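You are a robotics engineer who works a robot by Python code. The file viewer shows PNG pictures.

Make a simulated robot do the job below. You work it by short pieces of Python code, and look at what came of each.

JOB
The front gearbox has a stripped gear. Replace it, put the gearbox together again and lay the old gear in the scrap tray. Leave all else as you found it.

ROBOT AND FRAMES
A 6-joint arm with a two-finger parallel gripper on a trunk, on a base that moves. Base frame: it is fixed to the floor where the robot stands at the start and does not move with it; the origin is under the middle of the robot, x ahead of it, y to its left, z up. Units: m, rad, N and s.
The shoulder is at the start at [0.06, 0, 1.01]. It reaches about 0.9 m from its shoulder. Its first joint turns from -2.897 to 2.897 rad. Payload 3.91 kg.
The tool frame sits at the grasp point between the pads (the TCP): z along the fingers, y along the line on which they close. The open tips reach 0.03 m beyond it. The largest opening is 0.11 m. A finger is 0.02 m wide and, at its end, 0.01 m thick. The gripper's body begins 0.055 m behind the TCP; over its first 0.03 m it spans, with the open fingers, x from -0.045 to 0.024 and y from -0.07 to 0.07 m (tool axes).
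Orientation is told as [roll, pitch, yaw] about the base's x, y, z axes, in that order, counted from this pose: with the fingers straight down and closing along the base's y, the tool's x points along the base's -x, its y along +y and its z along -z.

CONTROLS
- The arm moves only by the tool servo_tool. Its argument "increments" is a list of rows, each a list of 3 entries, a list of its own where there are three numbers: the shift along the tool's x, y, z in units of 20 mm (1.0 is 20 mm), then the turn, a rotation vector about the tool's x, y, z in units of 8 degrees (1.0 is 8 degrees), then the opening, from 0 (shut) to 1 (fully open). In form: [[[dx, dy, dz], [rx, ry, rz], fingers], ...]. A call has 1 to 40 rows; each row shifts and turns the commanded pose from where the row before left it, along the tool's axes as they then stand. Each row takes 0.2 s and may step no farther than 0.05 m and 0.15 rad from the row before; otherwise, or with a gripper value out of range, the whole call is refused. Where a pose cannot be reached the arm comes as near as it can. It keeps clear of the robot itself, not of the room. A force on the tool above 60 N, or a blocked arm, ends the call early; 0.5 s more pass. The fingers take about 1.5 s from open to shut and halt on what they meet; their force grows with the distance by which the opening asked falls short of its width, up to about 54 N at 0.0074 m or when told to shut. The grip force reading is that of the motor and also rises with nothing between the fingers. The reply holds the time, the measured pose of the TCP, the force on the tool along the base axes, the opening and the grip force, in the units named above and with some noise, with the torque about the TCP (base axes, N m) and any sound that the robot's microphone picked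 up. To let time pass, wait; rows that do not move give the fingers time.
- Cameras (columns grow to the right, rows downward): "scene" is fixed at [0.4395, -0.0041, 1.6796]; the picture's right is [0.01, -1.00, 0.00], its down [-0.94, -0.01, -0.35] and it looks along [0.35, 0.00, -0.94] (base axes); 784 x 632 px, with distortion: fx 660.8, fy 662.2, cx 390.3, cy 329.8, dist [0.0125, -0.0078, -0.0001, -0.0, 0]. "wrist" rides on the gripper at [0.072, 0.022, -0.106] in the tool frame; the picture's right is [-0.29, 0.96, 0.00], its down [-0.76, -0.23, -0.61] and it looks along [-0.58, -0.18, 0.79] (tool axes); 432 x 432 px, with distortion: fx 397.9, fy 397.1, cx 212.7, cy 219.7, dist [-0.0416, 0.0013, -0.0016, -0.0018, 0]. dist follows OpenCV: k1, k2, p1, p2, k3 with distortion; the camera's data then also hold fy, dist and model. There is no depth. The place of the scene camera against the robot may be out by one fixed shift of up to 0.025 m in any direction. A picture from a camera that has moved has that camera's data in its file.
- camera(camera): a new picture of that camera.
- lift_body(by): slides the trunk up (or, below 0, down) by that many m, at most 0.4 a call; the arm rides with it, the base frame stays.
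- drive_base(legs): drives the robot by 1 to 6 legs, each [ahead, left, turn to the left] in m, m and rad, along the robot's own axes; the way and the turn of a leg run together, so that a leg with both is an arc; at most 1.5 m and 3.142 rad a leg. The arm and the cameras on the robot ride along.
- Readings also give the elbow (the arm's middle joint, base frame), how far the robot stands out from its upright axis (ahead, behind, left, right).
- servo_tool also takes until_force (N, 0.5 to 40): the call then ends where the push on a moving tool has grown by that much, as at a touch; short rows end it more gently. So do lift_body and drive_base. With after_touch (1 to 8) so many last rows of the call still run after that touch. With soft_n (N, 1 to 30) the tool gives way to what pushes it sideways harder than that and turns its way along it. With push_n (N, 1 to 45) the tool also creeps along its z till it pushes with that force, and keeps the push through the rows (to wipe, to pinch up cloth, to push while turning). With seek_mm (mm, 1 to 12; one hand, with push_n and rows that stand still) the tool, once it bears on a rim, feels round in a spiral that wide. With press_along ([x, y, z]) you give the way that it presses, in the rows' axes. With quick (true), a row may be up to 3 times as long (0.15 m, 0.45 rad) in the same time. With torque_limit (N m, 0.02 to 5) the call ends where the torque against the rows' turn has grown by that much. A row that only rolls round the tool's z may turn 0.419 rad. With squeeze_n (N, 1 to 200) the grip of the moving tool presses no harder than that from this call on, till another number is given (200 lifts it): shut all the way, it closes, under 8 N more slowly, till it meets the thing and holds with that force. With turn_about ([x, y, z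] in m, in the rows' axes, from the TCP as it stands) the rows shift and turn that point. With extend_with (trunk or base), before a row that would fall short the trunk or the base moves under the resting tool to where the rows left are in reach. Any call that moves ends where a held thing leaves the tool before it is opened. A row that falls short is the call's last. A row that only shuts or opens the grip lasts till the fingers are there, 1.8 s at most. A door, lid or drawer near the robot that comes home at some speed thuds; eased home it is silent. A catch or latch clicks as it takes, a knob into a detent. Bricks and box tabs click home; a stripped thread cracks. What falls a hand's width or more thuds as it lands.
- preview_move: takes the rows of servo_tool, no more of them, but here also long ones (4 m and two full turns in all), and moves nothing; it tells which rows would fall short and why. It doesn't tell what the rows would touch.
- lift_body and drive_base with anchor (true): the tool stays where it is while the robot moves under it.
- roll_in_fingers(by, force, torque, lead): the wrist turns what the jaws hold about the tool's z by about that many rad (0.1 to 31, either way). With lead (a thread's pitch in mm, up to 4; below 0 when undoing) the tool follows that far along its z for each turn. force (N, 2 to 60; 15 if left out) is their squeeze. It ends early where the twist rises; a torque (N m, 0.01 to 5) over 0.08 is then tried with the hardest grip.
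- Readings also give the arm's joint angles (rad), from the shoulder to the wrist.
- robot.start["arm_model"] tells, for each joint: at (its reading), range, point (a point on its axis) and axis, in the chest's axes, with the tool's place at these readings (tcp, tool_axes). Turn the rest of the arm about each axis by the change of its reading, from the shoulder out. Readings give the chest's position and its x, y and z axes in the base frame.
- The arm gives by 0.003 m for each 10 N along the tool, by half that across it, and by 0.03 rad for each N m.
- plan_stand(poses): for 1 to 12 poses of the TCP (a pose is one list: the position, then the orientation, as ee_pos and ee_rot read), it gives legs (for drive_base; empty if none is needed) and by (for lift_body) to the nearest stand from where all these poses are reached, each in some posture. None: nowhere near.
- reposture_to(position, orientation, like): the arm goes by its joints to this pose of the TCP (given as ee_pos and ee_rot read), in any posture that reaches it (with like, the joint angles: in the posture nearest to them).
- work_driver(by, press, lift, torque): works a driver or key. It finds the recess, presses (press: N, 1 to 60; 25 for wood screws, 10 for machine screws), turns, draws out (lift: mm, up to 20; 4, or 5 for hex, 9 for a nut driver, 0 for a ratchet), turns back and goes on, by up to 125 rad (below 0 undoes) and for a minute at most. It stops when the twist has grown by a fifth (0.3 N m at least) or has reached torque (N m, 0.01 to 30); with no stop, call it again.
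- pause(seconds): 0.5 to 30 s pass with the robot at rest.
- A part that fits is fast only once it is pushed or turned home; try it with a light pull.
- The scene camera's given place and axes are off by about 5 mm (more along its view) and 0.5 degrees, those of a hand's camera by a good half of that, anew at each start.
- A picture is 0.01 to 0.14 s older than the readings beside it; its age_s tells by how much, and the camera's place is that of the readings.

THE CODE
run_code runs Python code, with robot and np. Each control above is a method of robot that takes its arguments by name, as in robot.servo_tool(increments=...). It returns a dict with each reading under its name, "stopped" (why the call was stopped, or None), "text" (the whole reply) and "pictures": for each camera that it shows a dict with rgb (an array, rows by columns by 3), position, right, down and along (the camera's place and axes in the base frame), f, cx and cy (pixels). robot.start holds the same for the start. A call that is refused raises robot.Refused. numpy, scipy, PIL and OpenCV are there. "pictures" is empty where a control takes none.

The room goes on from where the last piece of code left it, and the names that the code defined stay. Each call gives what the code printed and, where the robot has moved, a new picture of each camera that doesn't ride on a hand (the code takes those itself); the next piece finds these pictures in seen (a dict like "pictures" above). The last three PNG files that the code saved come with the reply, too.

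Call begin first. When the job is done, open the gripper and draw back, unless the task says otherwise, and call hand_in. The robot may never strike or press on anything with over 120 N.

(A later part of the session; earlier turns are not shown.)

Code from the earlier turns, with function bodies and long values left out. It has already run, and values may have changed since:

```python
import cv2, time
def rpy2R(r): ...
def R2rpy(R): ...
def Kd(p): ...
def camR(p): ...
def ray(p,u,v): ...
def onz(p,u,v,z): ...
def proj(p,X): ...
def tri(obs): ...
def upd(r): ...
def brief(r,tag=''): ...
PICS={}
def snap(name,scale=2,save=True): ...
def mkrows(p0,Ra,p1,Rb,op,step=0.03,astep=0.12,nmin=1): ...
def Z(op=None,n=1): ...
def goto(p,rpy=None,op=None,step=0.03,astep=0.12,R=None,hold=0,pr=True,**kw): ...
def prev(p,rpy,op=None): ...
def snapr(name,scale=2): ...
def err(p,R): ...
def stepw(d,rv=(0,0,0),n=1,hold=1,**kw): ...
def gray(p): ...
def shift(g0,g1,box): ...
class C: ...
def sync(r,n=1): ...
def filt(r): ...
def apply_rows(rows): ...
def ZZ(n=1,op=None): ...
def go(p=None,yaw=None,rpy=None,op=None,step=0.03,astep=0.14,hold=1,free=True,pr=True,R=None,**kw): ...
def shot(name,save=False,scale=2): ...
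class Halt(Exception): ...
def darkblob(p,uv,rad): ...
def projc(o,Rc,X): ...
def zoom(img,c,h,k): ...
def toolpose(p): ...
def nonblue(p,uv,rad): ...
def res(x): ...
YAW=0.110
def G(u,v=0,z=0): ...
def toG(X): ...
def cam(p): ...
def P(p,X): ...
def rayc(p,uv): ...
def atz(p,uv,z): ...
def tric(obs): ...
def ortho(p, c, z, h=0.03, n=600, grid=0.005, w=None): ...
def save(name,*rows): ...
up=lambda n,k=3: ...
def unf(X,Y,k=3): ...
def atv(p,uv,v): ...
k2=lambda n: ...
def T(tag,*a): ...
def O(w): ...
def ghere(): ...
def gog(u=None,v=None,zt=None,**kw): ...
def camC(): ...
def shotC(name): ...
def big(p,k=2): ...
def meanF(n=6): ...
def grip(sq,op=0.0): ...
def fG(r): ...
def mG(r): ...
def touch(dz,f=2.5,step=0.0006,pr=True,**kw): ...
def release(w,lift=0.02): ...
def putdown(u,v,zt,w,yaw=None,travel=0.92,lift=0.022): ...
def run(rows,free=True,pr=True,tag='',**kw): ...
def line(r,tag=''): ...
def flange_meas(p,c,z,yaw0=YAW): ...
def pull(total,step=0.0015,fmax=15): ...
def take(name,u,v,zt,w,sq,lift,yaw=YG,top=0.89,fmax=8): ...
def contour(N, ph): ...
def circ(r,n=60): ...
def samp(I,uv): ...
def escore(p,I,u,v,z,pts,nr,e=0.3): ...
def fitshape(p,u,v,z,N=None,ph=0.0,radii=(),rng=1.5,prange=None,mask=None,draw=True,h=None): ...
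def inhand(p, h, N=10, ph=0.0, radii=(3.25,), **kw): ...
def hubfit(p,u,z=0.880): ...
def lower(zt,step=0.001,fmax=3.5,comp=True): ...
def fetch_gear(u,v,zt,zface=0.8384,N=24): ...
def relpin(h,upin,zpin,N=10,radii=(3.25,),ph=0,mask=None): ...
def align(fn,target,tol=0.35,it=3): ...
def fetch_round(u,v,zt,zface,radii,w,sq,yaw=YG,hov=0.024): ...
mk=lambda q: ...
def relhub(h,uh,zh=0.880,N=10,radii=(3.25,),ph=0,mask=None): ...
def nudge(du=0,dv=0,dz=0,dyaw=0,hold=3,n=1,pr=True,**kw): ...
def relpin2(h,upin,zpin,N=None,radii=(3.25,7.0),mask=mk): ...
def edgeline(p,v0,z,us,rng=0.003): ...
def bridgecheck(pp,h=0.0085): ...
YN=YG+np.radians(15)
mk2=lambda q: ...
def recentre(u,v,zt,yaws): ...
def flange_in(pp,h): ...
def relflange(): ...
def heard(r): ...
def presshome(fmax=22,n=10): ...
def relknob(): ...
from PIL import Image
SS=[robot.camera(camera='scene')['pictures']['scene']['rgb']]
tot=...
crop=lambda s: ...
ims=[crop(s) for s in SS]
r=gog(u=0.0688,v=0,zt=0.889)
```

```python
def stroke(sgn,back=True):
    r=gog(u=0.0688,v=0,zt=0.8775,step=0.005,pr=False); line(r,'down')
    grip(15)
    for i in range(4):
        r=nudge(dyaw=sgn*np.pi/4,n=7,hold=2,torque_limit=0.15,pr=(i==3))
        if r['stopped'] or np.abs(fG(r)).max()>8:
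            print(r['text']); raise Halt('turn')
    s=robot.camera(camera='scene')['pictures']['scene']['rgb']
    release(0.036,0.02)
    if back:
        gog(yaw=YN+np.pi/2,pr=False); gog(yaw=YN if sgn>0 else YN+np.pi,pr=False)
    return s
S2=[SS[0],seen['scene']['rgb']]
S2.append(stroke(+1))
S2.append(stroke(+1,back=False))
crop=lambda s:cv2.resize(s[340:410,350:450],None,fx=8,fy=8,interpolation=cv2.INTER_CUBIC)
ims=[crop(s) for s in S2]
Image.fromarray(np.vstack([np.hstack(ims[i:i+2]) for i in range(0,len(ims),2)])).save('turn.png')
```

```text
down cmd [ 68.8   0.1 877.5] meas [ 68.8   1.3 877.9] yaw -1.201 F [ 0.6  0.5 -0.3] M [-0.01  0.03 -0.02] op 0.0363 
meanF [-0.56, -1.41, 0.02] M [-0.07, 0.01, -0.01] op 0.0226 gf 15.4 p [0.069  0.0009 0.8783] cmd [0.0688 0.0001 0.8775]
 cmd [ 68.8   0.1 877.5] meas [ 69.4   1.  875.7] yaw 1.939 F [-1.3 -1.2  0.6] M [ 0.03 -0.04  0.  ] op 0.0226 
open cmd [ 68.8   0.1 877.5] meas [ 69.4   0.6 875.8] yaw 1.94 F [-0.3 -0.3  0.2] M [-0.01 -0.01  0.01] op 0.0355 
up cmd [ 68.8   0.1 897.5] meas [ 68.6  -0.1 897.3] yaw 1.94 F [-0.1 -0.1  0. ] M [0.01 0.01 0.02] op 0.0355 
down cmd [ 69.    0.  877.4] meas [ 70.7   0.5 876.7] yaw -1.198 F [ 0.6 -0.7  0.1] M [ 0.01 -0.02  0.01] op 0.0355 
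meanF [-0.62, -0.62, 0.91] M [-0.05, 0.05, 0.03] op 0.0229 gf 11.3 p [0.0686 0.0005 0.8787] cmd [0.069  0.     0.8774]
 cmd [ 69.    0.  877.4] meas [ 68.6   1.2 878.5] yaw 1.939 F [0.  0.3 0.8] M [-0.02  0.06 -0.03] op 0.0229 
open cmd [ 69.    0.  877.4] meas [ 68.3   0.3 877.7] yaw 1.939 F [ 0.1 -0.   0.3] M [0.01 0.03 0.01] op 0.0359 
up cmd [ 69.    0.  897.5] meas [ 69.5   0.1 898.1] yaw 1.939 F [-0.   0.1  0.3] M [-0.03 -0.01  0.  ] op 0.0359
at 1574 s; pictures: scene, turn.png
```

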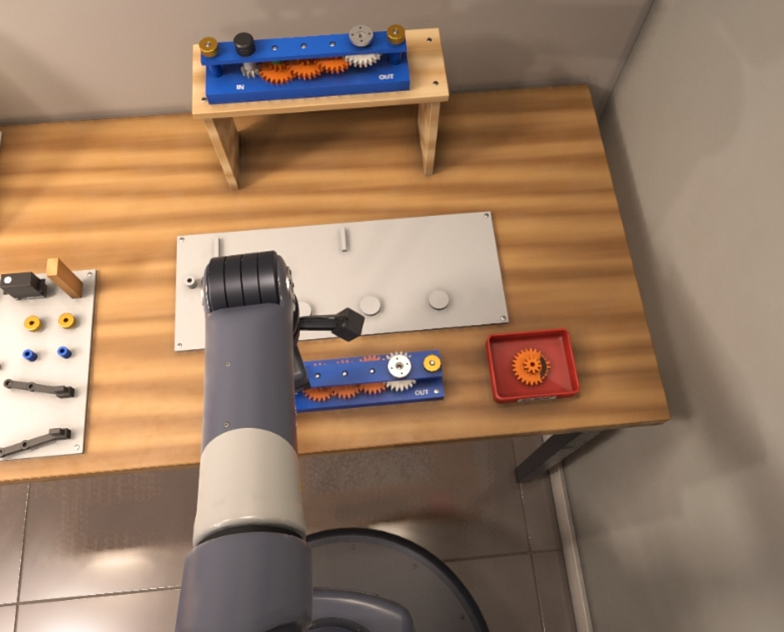

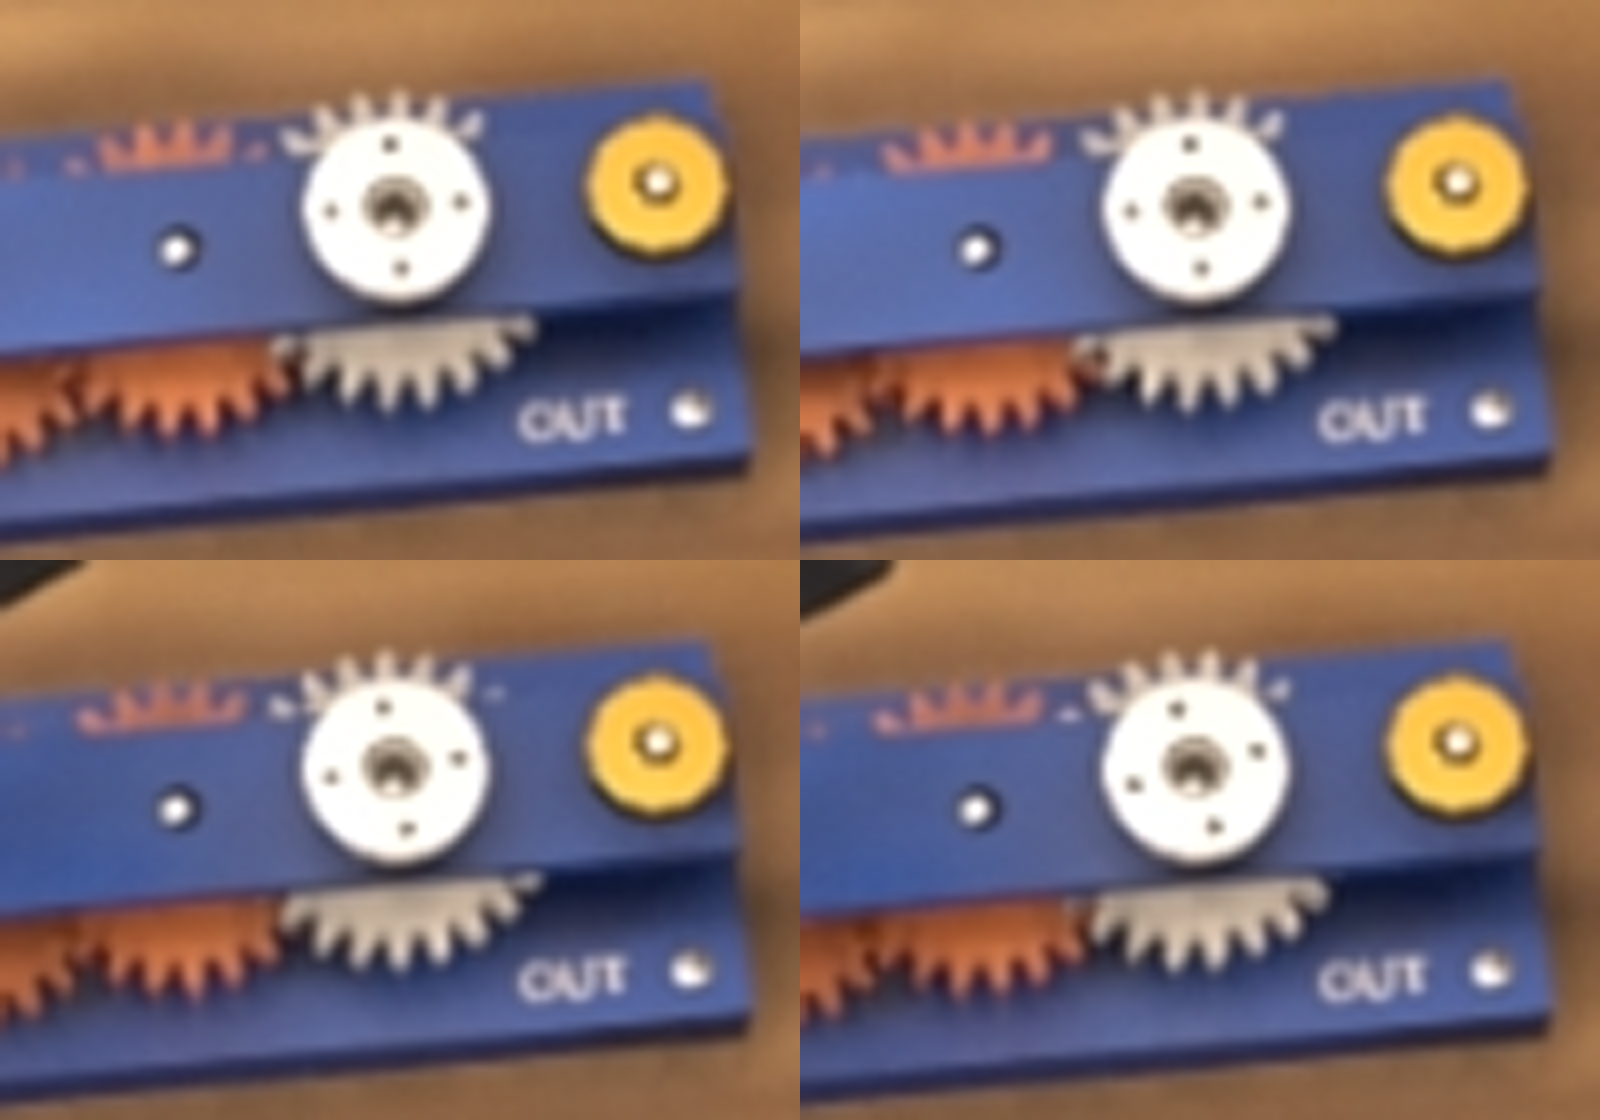

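```python
S3=[S2[-1]]
S3.append(stroke(-1)); S3.append(stroke(-1)); S3.append(stroke(-1,back=False))
gog(zt=0.93)
ims=[crop(s) for s in S3]
Image.fromarray(np.vstack([np.hstack(ims[i:i+2]) for i in range(0,len(ims),2)])).save('turn.png')
```

```text
down cmd [ 68.8   0.  877.4] meas [ 68.8   0.3 876.6] yaw 1.939 F [ 0.1 -1.  -0.4] M [0.   0.   0.01] op 0.0359 
meanF [0.63, -0.14, 1.0] M [0.03, -0.04, -0.02] op 0.0226 gf 10.8 p [ 0.0693 -0.0003  0.8793] cmd [0.0688 0.     0.8774]
 cmd [ 68.8   0.  877.4] meas [ 69.3   0.2 878.2] yaw -1.205 F [0.8 0.7 0.9] M [-0.07  0.05 -0.05] op 0.0226 
open cmd [ 68.8   0.  877.4] meas [ 69.   -0.4 876.9] yaw -1.205 F [0.2 0.5 0.5] M [-0.04  0.04  0.02] op 0.0357 
up cmd [ 68.7   0.  897.6] meas [ 67.7   0.  899.9] yaw -1.205 F [-0.3 -0.   0. ] M [-0.    0.01 -0.01] op 0.0357 
down cmd [ 68.7   0.  877.5] meas [ 68.2   0.4 877.3] yaw 1.941 F [0.1 0.2 0.6] M [-0.01  0.03 -0.02] op 0.0357 
meanF [-0.28, 0.57, 1.24] M [0.01, -0.02, 0.02] op 0.0227 gf 10.5 p [0.0694 0.0006 0.8769] cmd [0.0687 0.     0.8775]
 cmd [ 68.7   0.  877.5] meas [ 69.4   0.6 876.9] yaw -1.198 F [-0.9 -0.3  1. ] M [ 0.03 -0.01  0.04] op 0.0227 
open cmd [ 68.7   0.  877.5] meas [ 69.9   0.1 876.6] yaw -1.196 F [-0.2  0.2  0.3] M [0. 0. 0.] op 0.0357 
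up cmd [ 68.8   0.  897.4] meas [ 69.   -0.  896.6] yaw -1.196 F [-0.  -0.3 -0.2] M [ 0.02 -0.02 -0.02] op 0.0357 
down cmd [ 68.8   0.  877.5] meas [ 68.7   0.2 877.1] yaw 1.943 F [0.3 0.5 1.1] M [-0.04 -0.    0.03] op 0.0357 
meanF [-0.58, 0.06, 0.96] M [0.04, 0.08, 0.0] op 0.0227 gf 11.2 p [0.0687 0.0007 0.8778] cmd [0.0688 0.     0.8775]
 cmd [ 68.8   0.  877.5] meas [ 68.5   0.1 877.4] yaw -1.2 F [-1.3 -0.   0. ] M [-0.   -0.05 -0.02] op 0.0227 
open cmd [ 68.8   0.  877.5] meas [ 68.7  -0.2 877.8] yaw -1.198 F [-0.3 -0.1  0.2] M [-0.01 -0.01  0.01] op 0.0358 
up cmd [ 68.8   0.1 897.5] meas [ 69.1   1.  897.8] yaw -1.198 F [ 0.2 -0.1  0.4] M [ 0.03 -0.01  0.01] op 0.0358 
 t 1629.8 p [0.672, 0.126, 0.9602] rot [0.002, -0.004, -1.198] F [0.9, -0.2, -0.3] M [-0.02, 0.02, 0.0] op 0.0358 gf 0.1
at 1630 s; pictures: scene, turn.png
```

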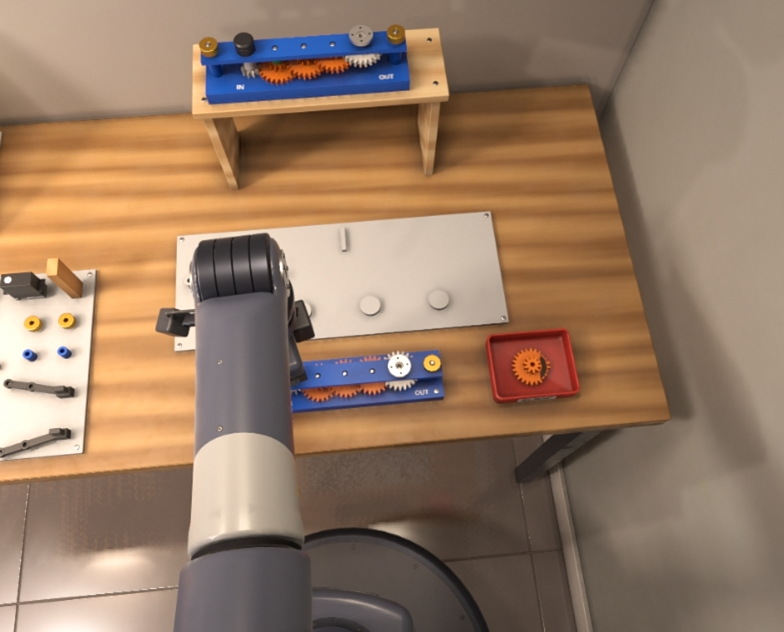

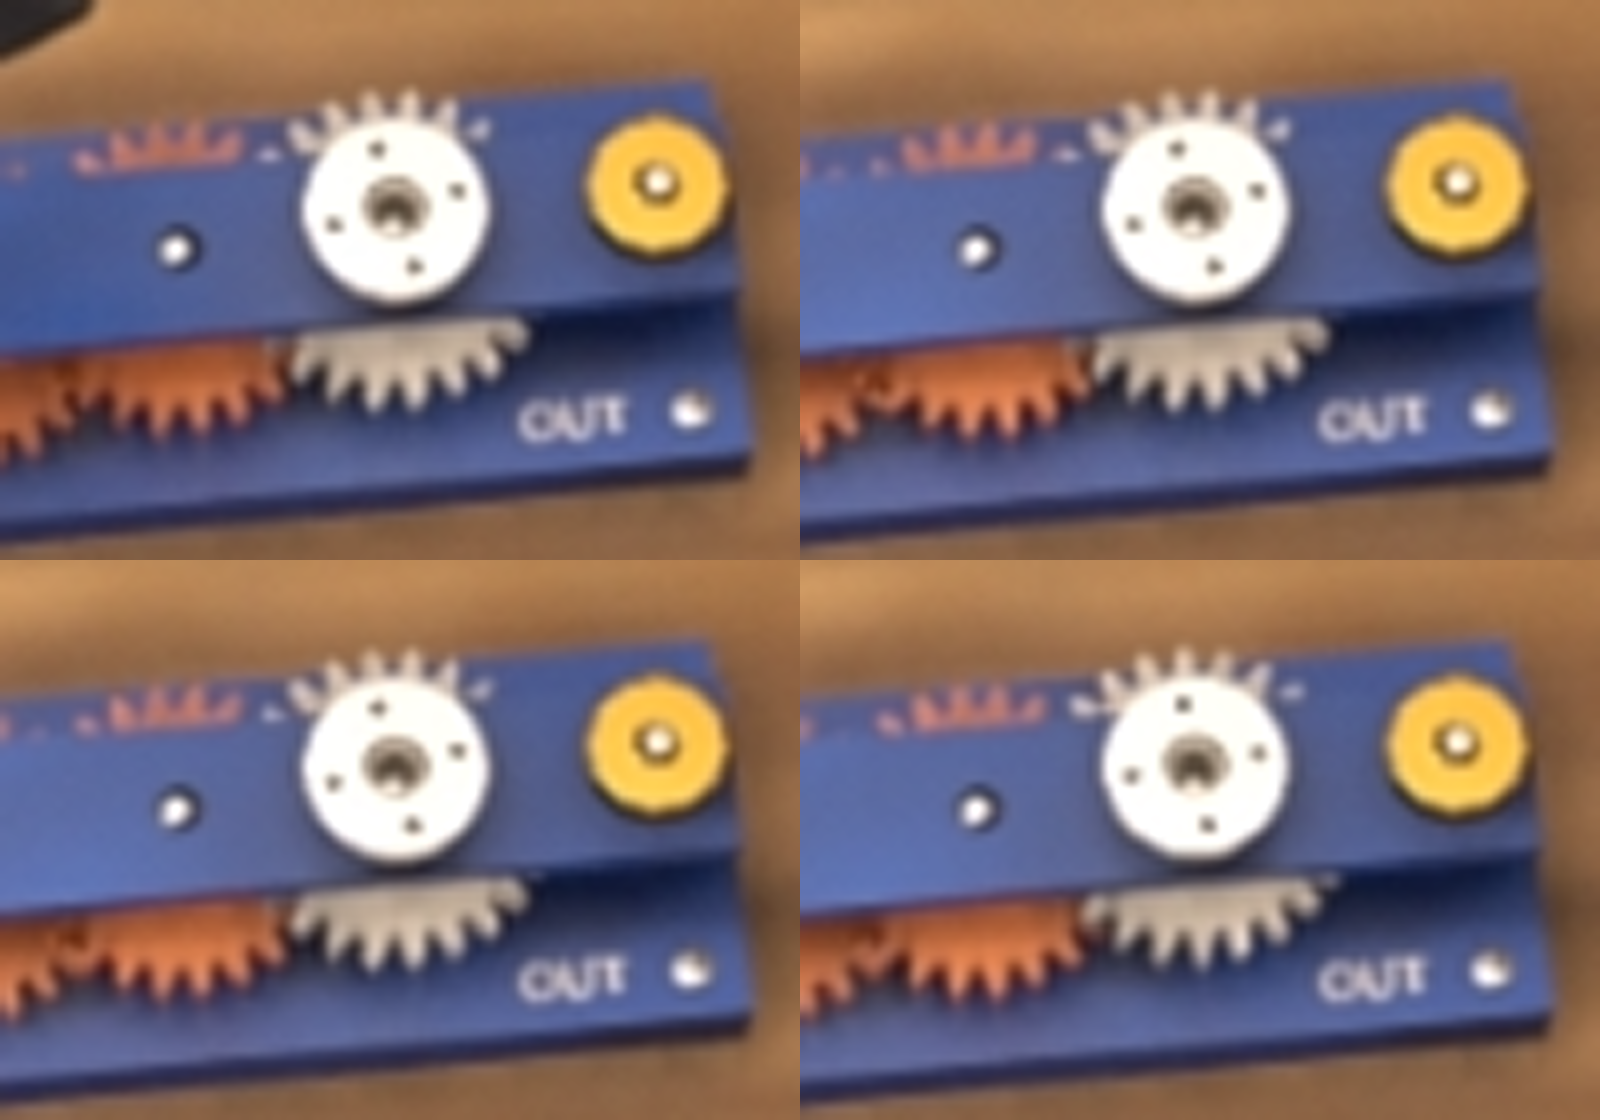

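```python
gog(zt=0.94,yaw=YAW,op=1.0)
for n in ('i4','i5'):
    p=PICS[n]; pt,Rt=toolpose(p); print(n,toG(pt).round(4),R2rpy(Rt).round(3))
Image.fromarray(np.vstack([up('i4'),up('i5')])).save('orig.png')
```

```text
t 1632.3 p [0.6727, 0.1267, 0.9702] rot [0.0, -0.003, 0.111] F [0.6, 0.2, 0.6] M [0.02, -0.02, -0.01] op 0.1095 gf 0.1  
i4 [ 0.0898 -0.0407  0.8946] [-0.    -0.602  0.114]
i5 [-0.085  -0.04    0.8935] [ 0.002 -0.601  0.115]
at 1632 s; pictures: scene, orig.png
```

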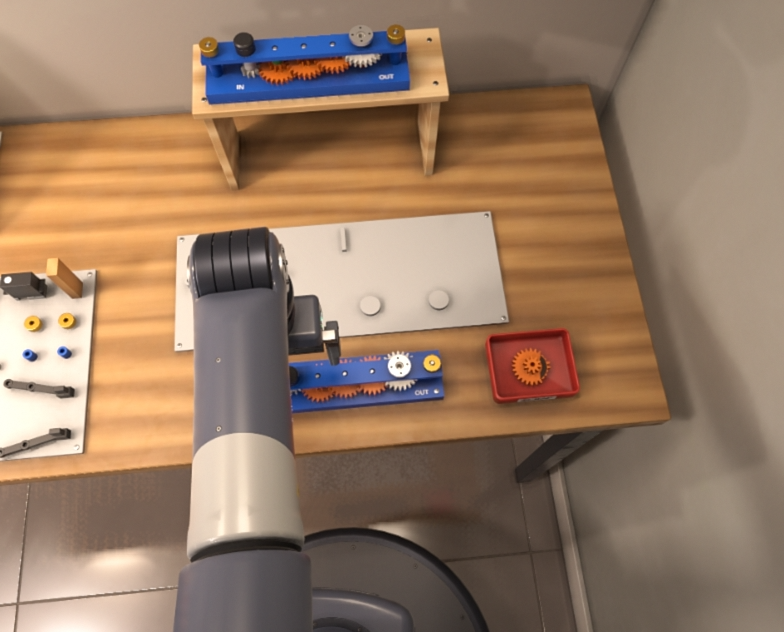

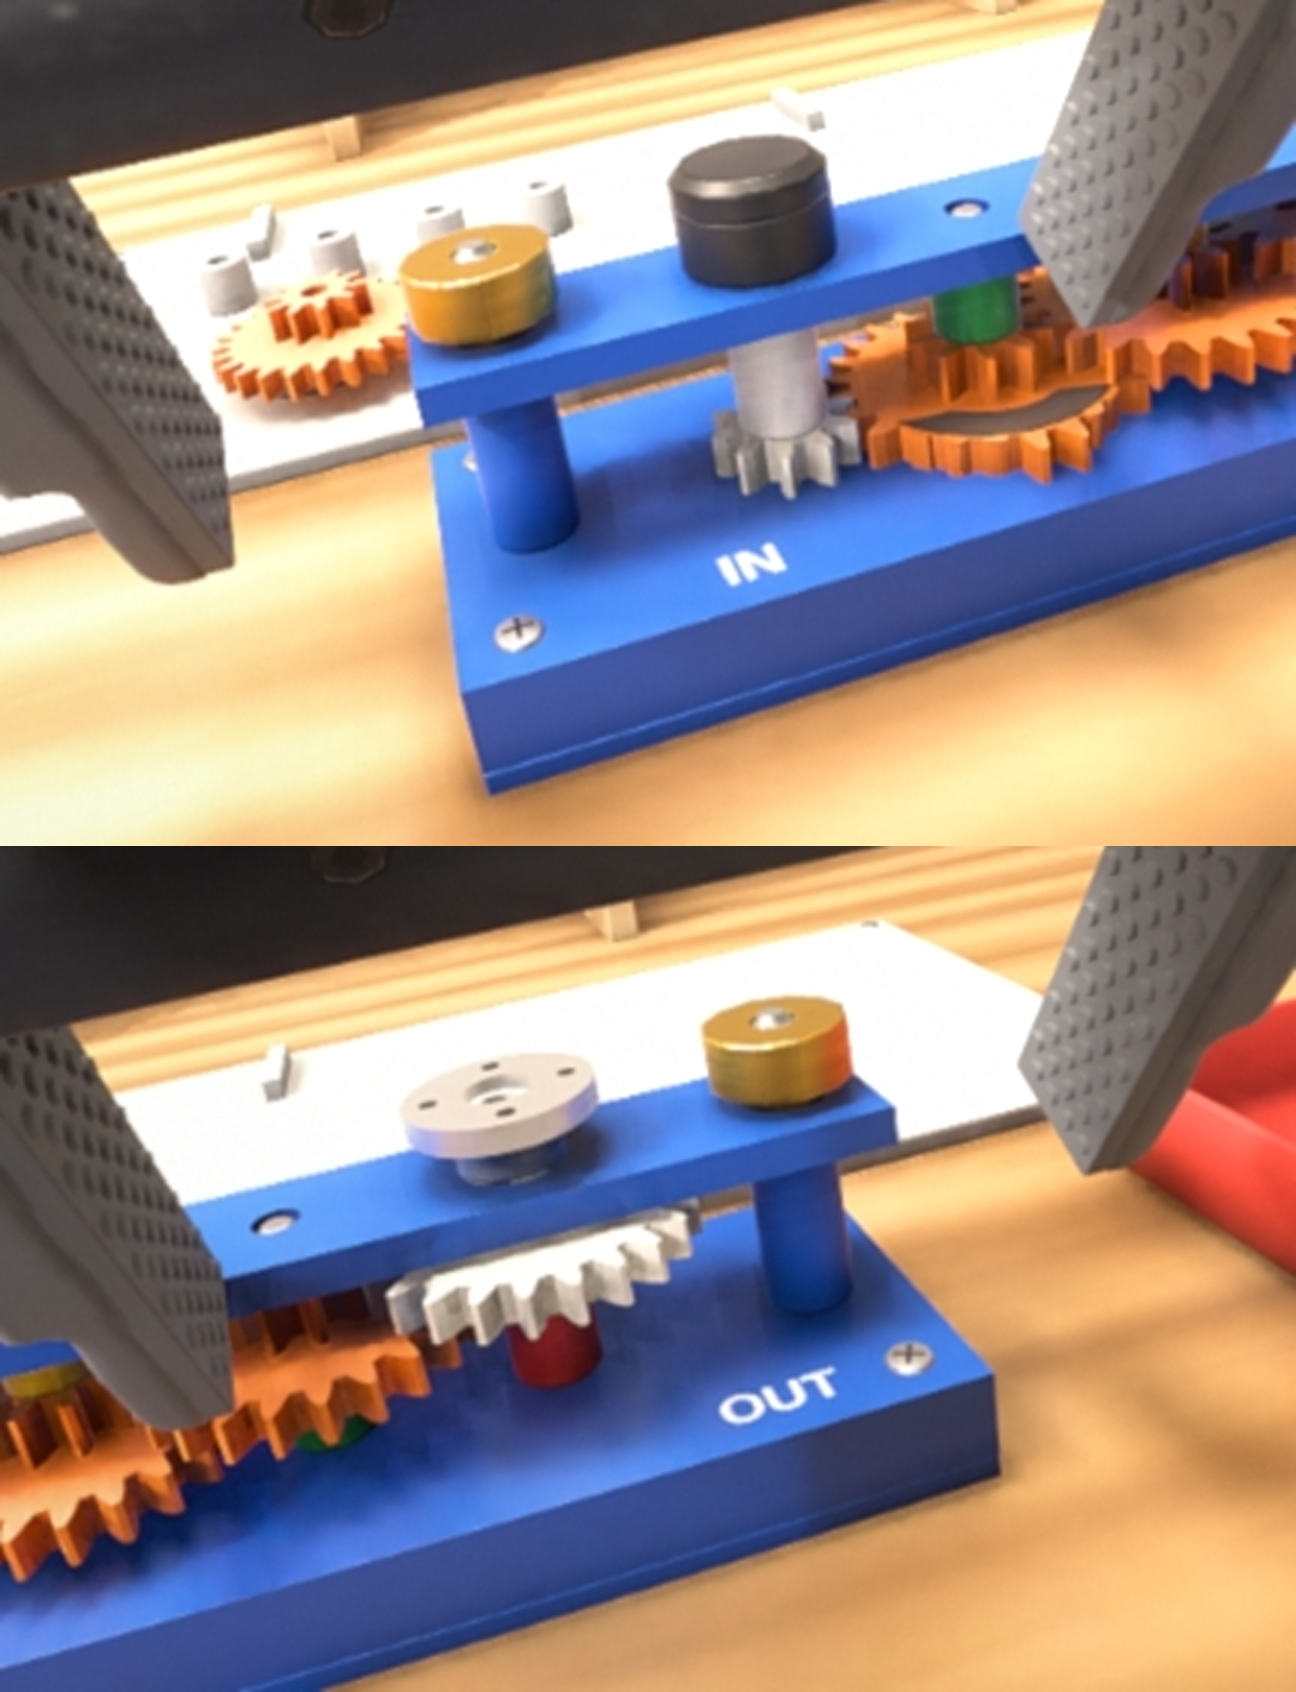

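```python
go(G(0.09,-0.05,0.95),rpy=[0,-0.3,YAW],pr=False)
go(G(0.09,-0.045,0.92),rpy=[0,-0.6,YAW],pr=False)
go(G(0.09,-0.04,0.8935),rpy=[0,-0.6,YAW],step=0.01,hold=3); shot('f4')
go(G(0.09,-0.055,0.915),pr=False)
go(G(-0.085,-0.055,0.915),pr=False)
go(G(-0.085,-0.04,0.8935),step=0.01,hold=3); shot('f5')
go(G(-0.085,-0.055,0.93),pr=False)
Image.fromarray(np.vstack([up('f4'),up('f5')])).save('final.png')
```

```text
t 1635.8 p [0.6321, 0.1422, 0.8942] rot [0.003, -0.603, 0.111] F [0.1, 0.3, -0.5] M [-0.02, 0.02, 0.01] op 0.1095 gf 0.0  
 t 1639.7 p [0.6494, -0.0319, 0.8945] rot [0.002, -0.602, 0.11] F [0.3, -0.2, 0.0] M [0.0, -0.01, 0.0] op 0.1095 gf 0.1
at 1641 s; pictures: scene, final.png
```

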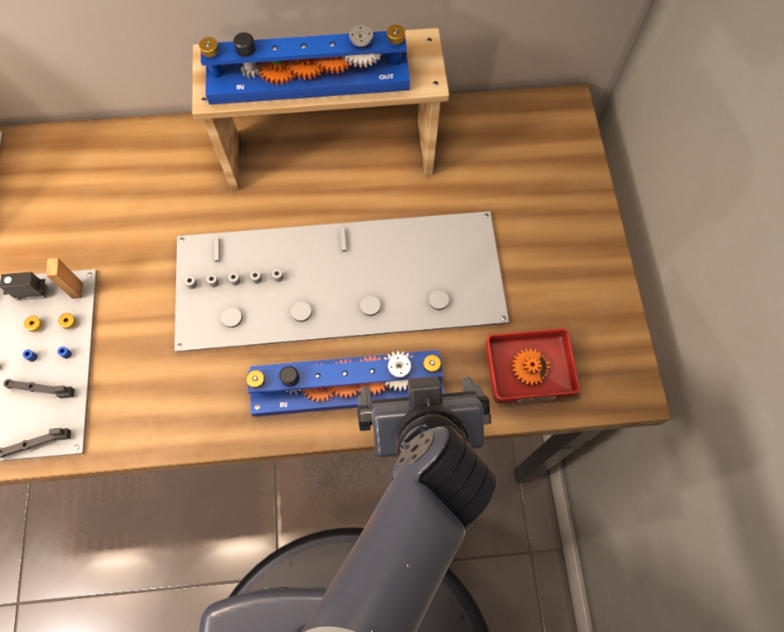

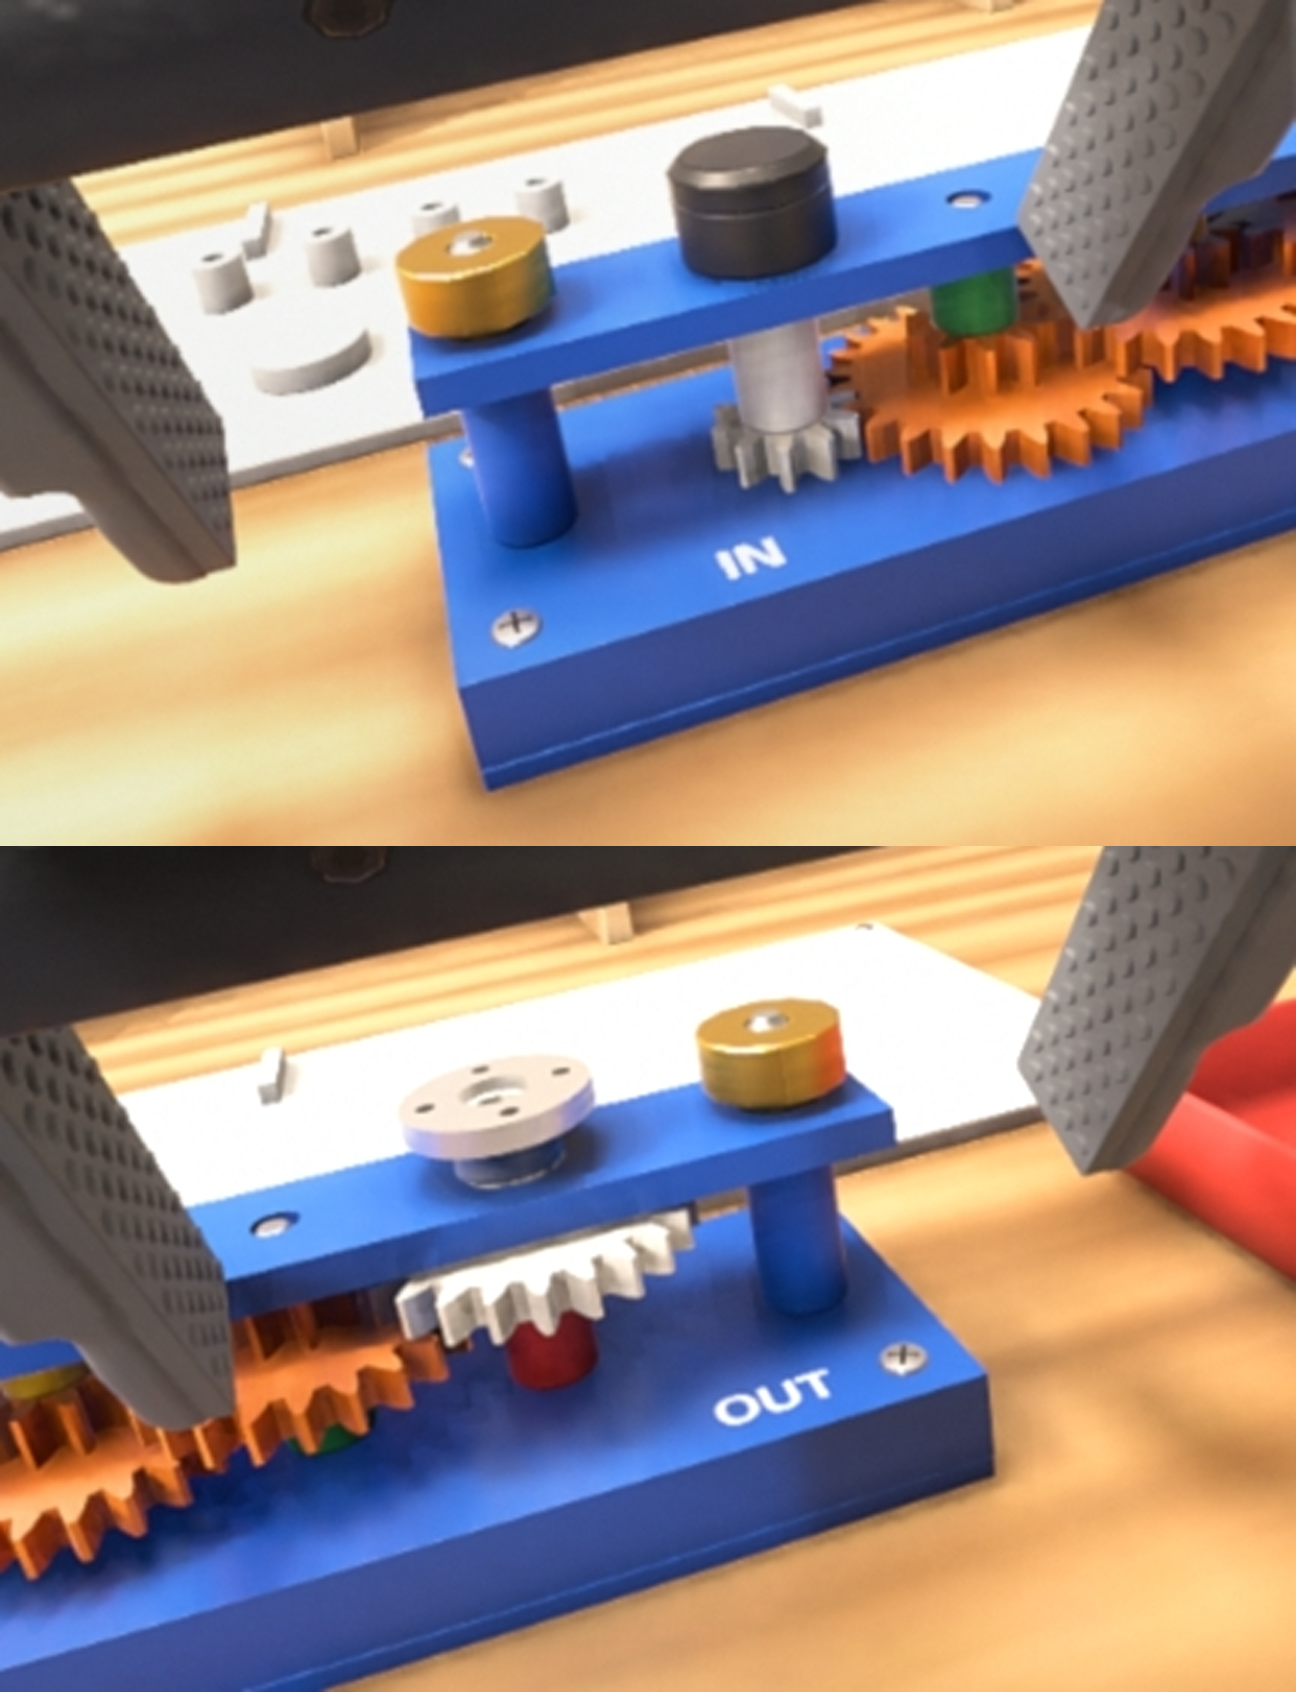

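```python
go(G(-0.06,-0.06,1.0),rpy=[0,-0.3,YAW],pr=False)
r=go([0.56,0.22,1.06],yaw=0.1)
robot.pause(seconds=2)
s=robot.camera(camera='scene')['pictures']['scene']['rgb']
s0=robot.start['pictures']['scene']['rgb']
Image.fromarray(np.hstack([s0,s])).save('cmp.png')
Image.fromarray(np.hstack([cv2.resize(x[310:420,470:600],None,fx=6,fy=6,interpolation=cv2.INTER_CUBIC) for x in (s0,s)])).save('tray.png')
```

```text
t 1644.3 p [0.5599, 0.2208, 1.0583] rot [-0.002, -0.004, 0.098] F [-0.8, 0.8, 1.2] M [-0.01, 0.0, -0.03] op 0.1095 gf 0.2
at 1646 s; pictures: scene, cmp.png, tray.png
```

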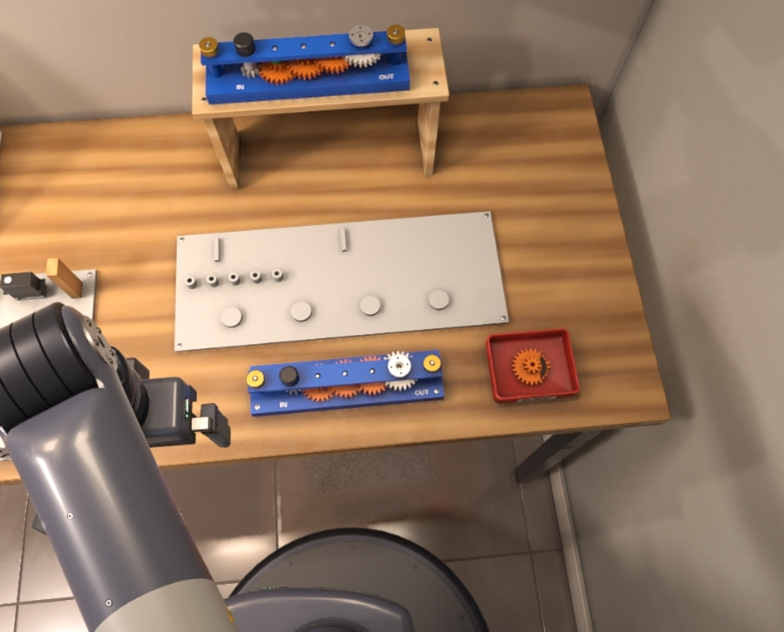

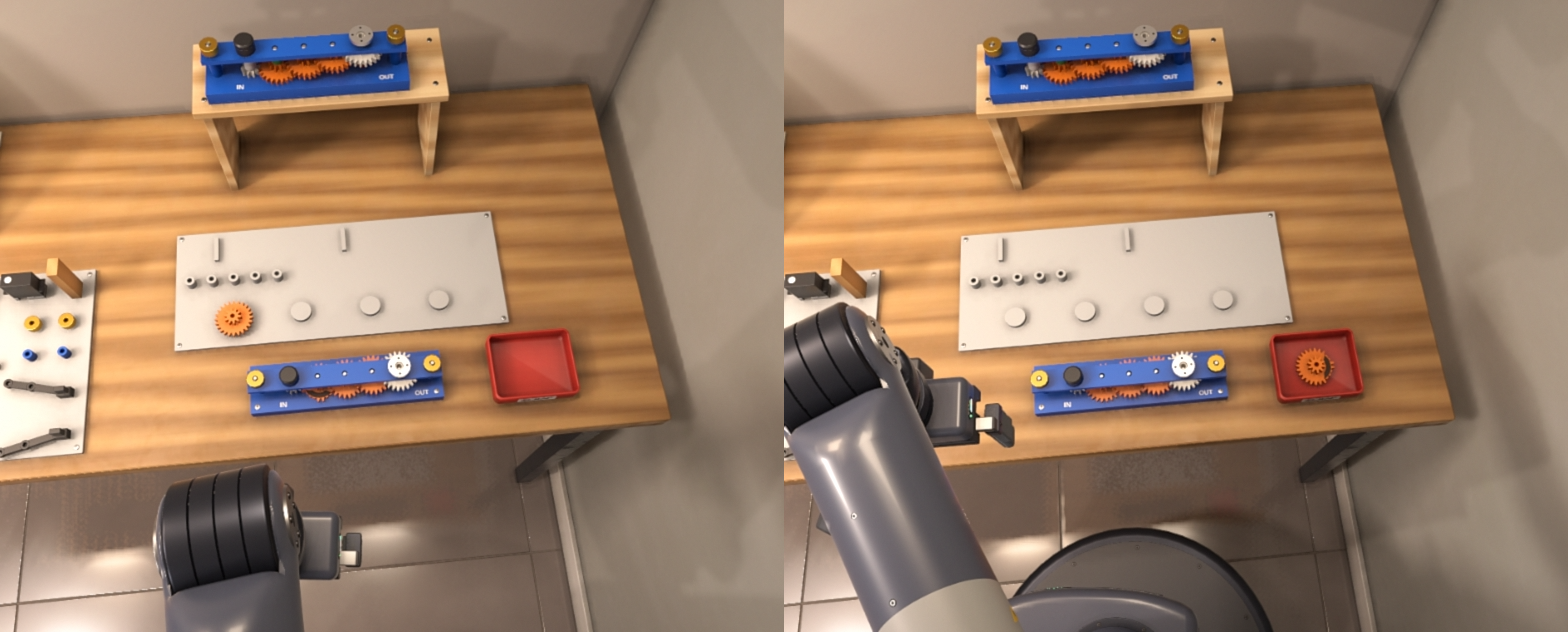

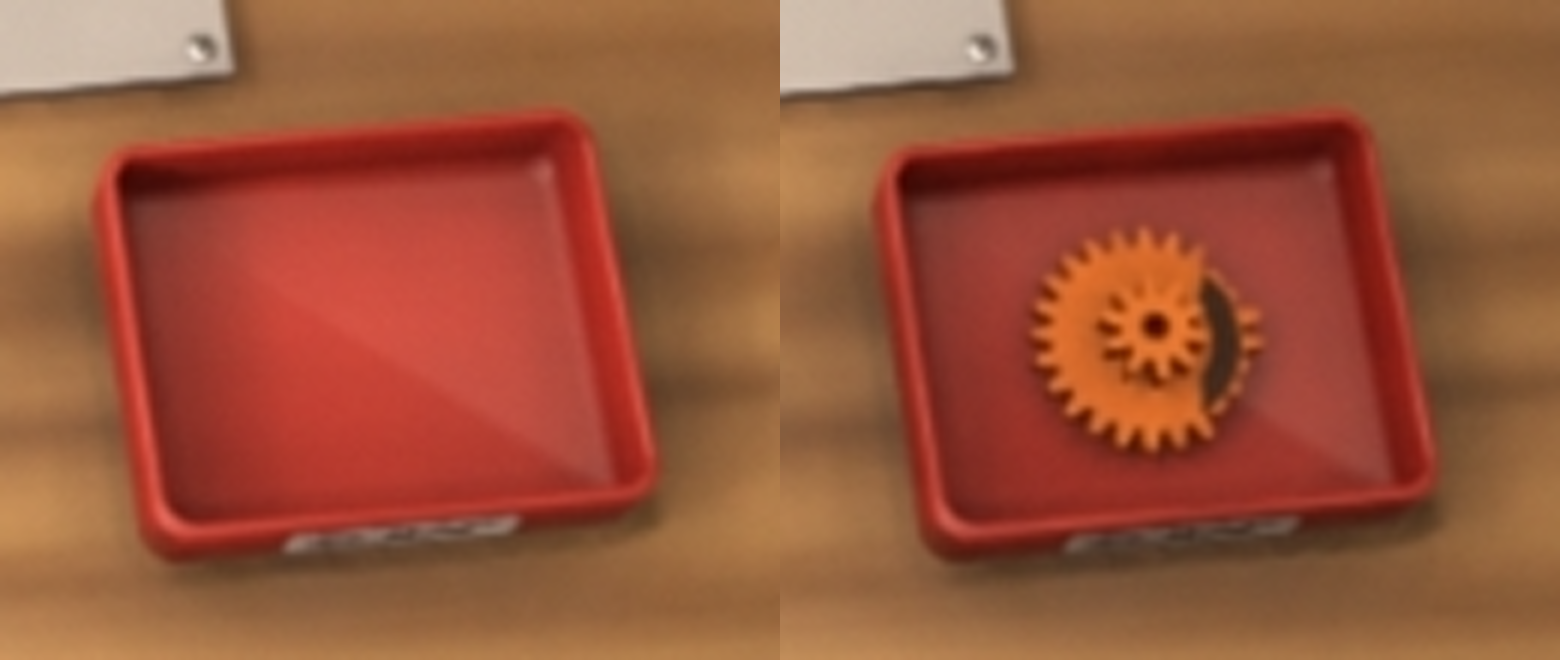

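Request:
hand_in()

```text
Handed in.
```

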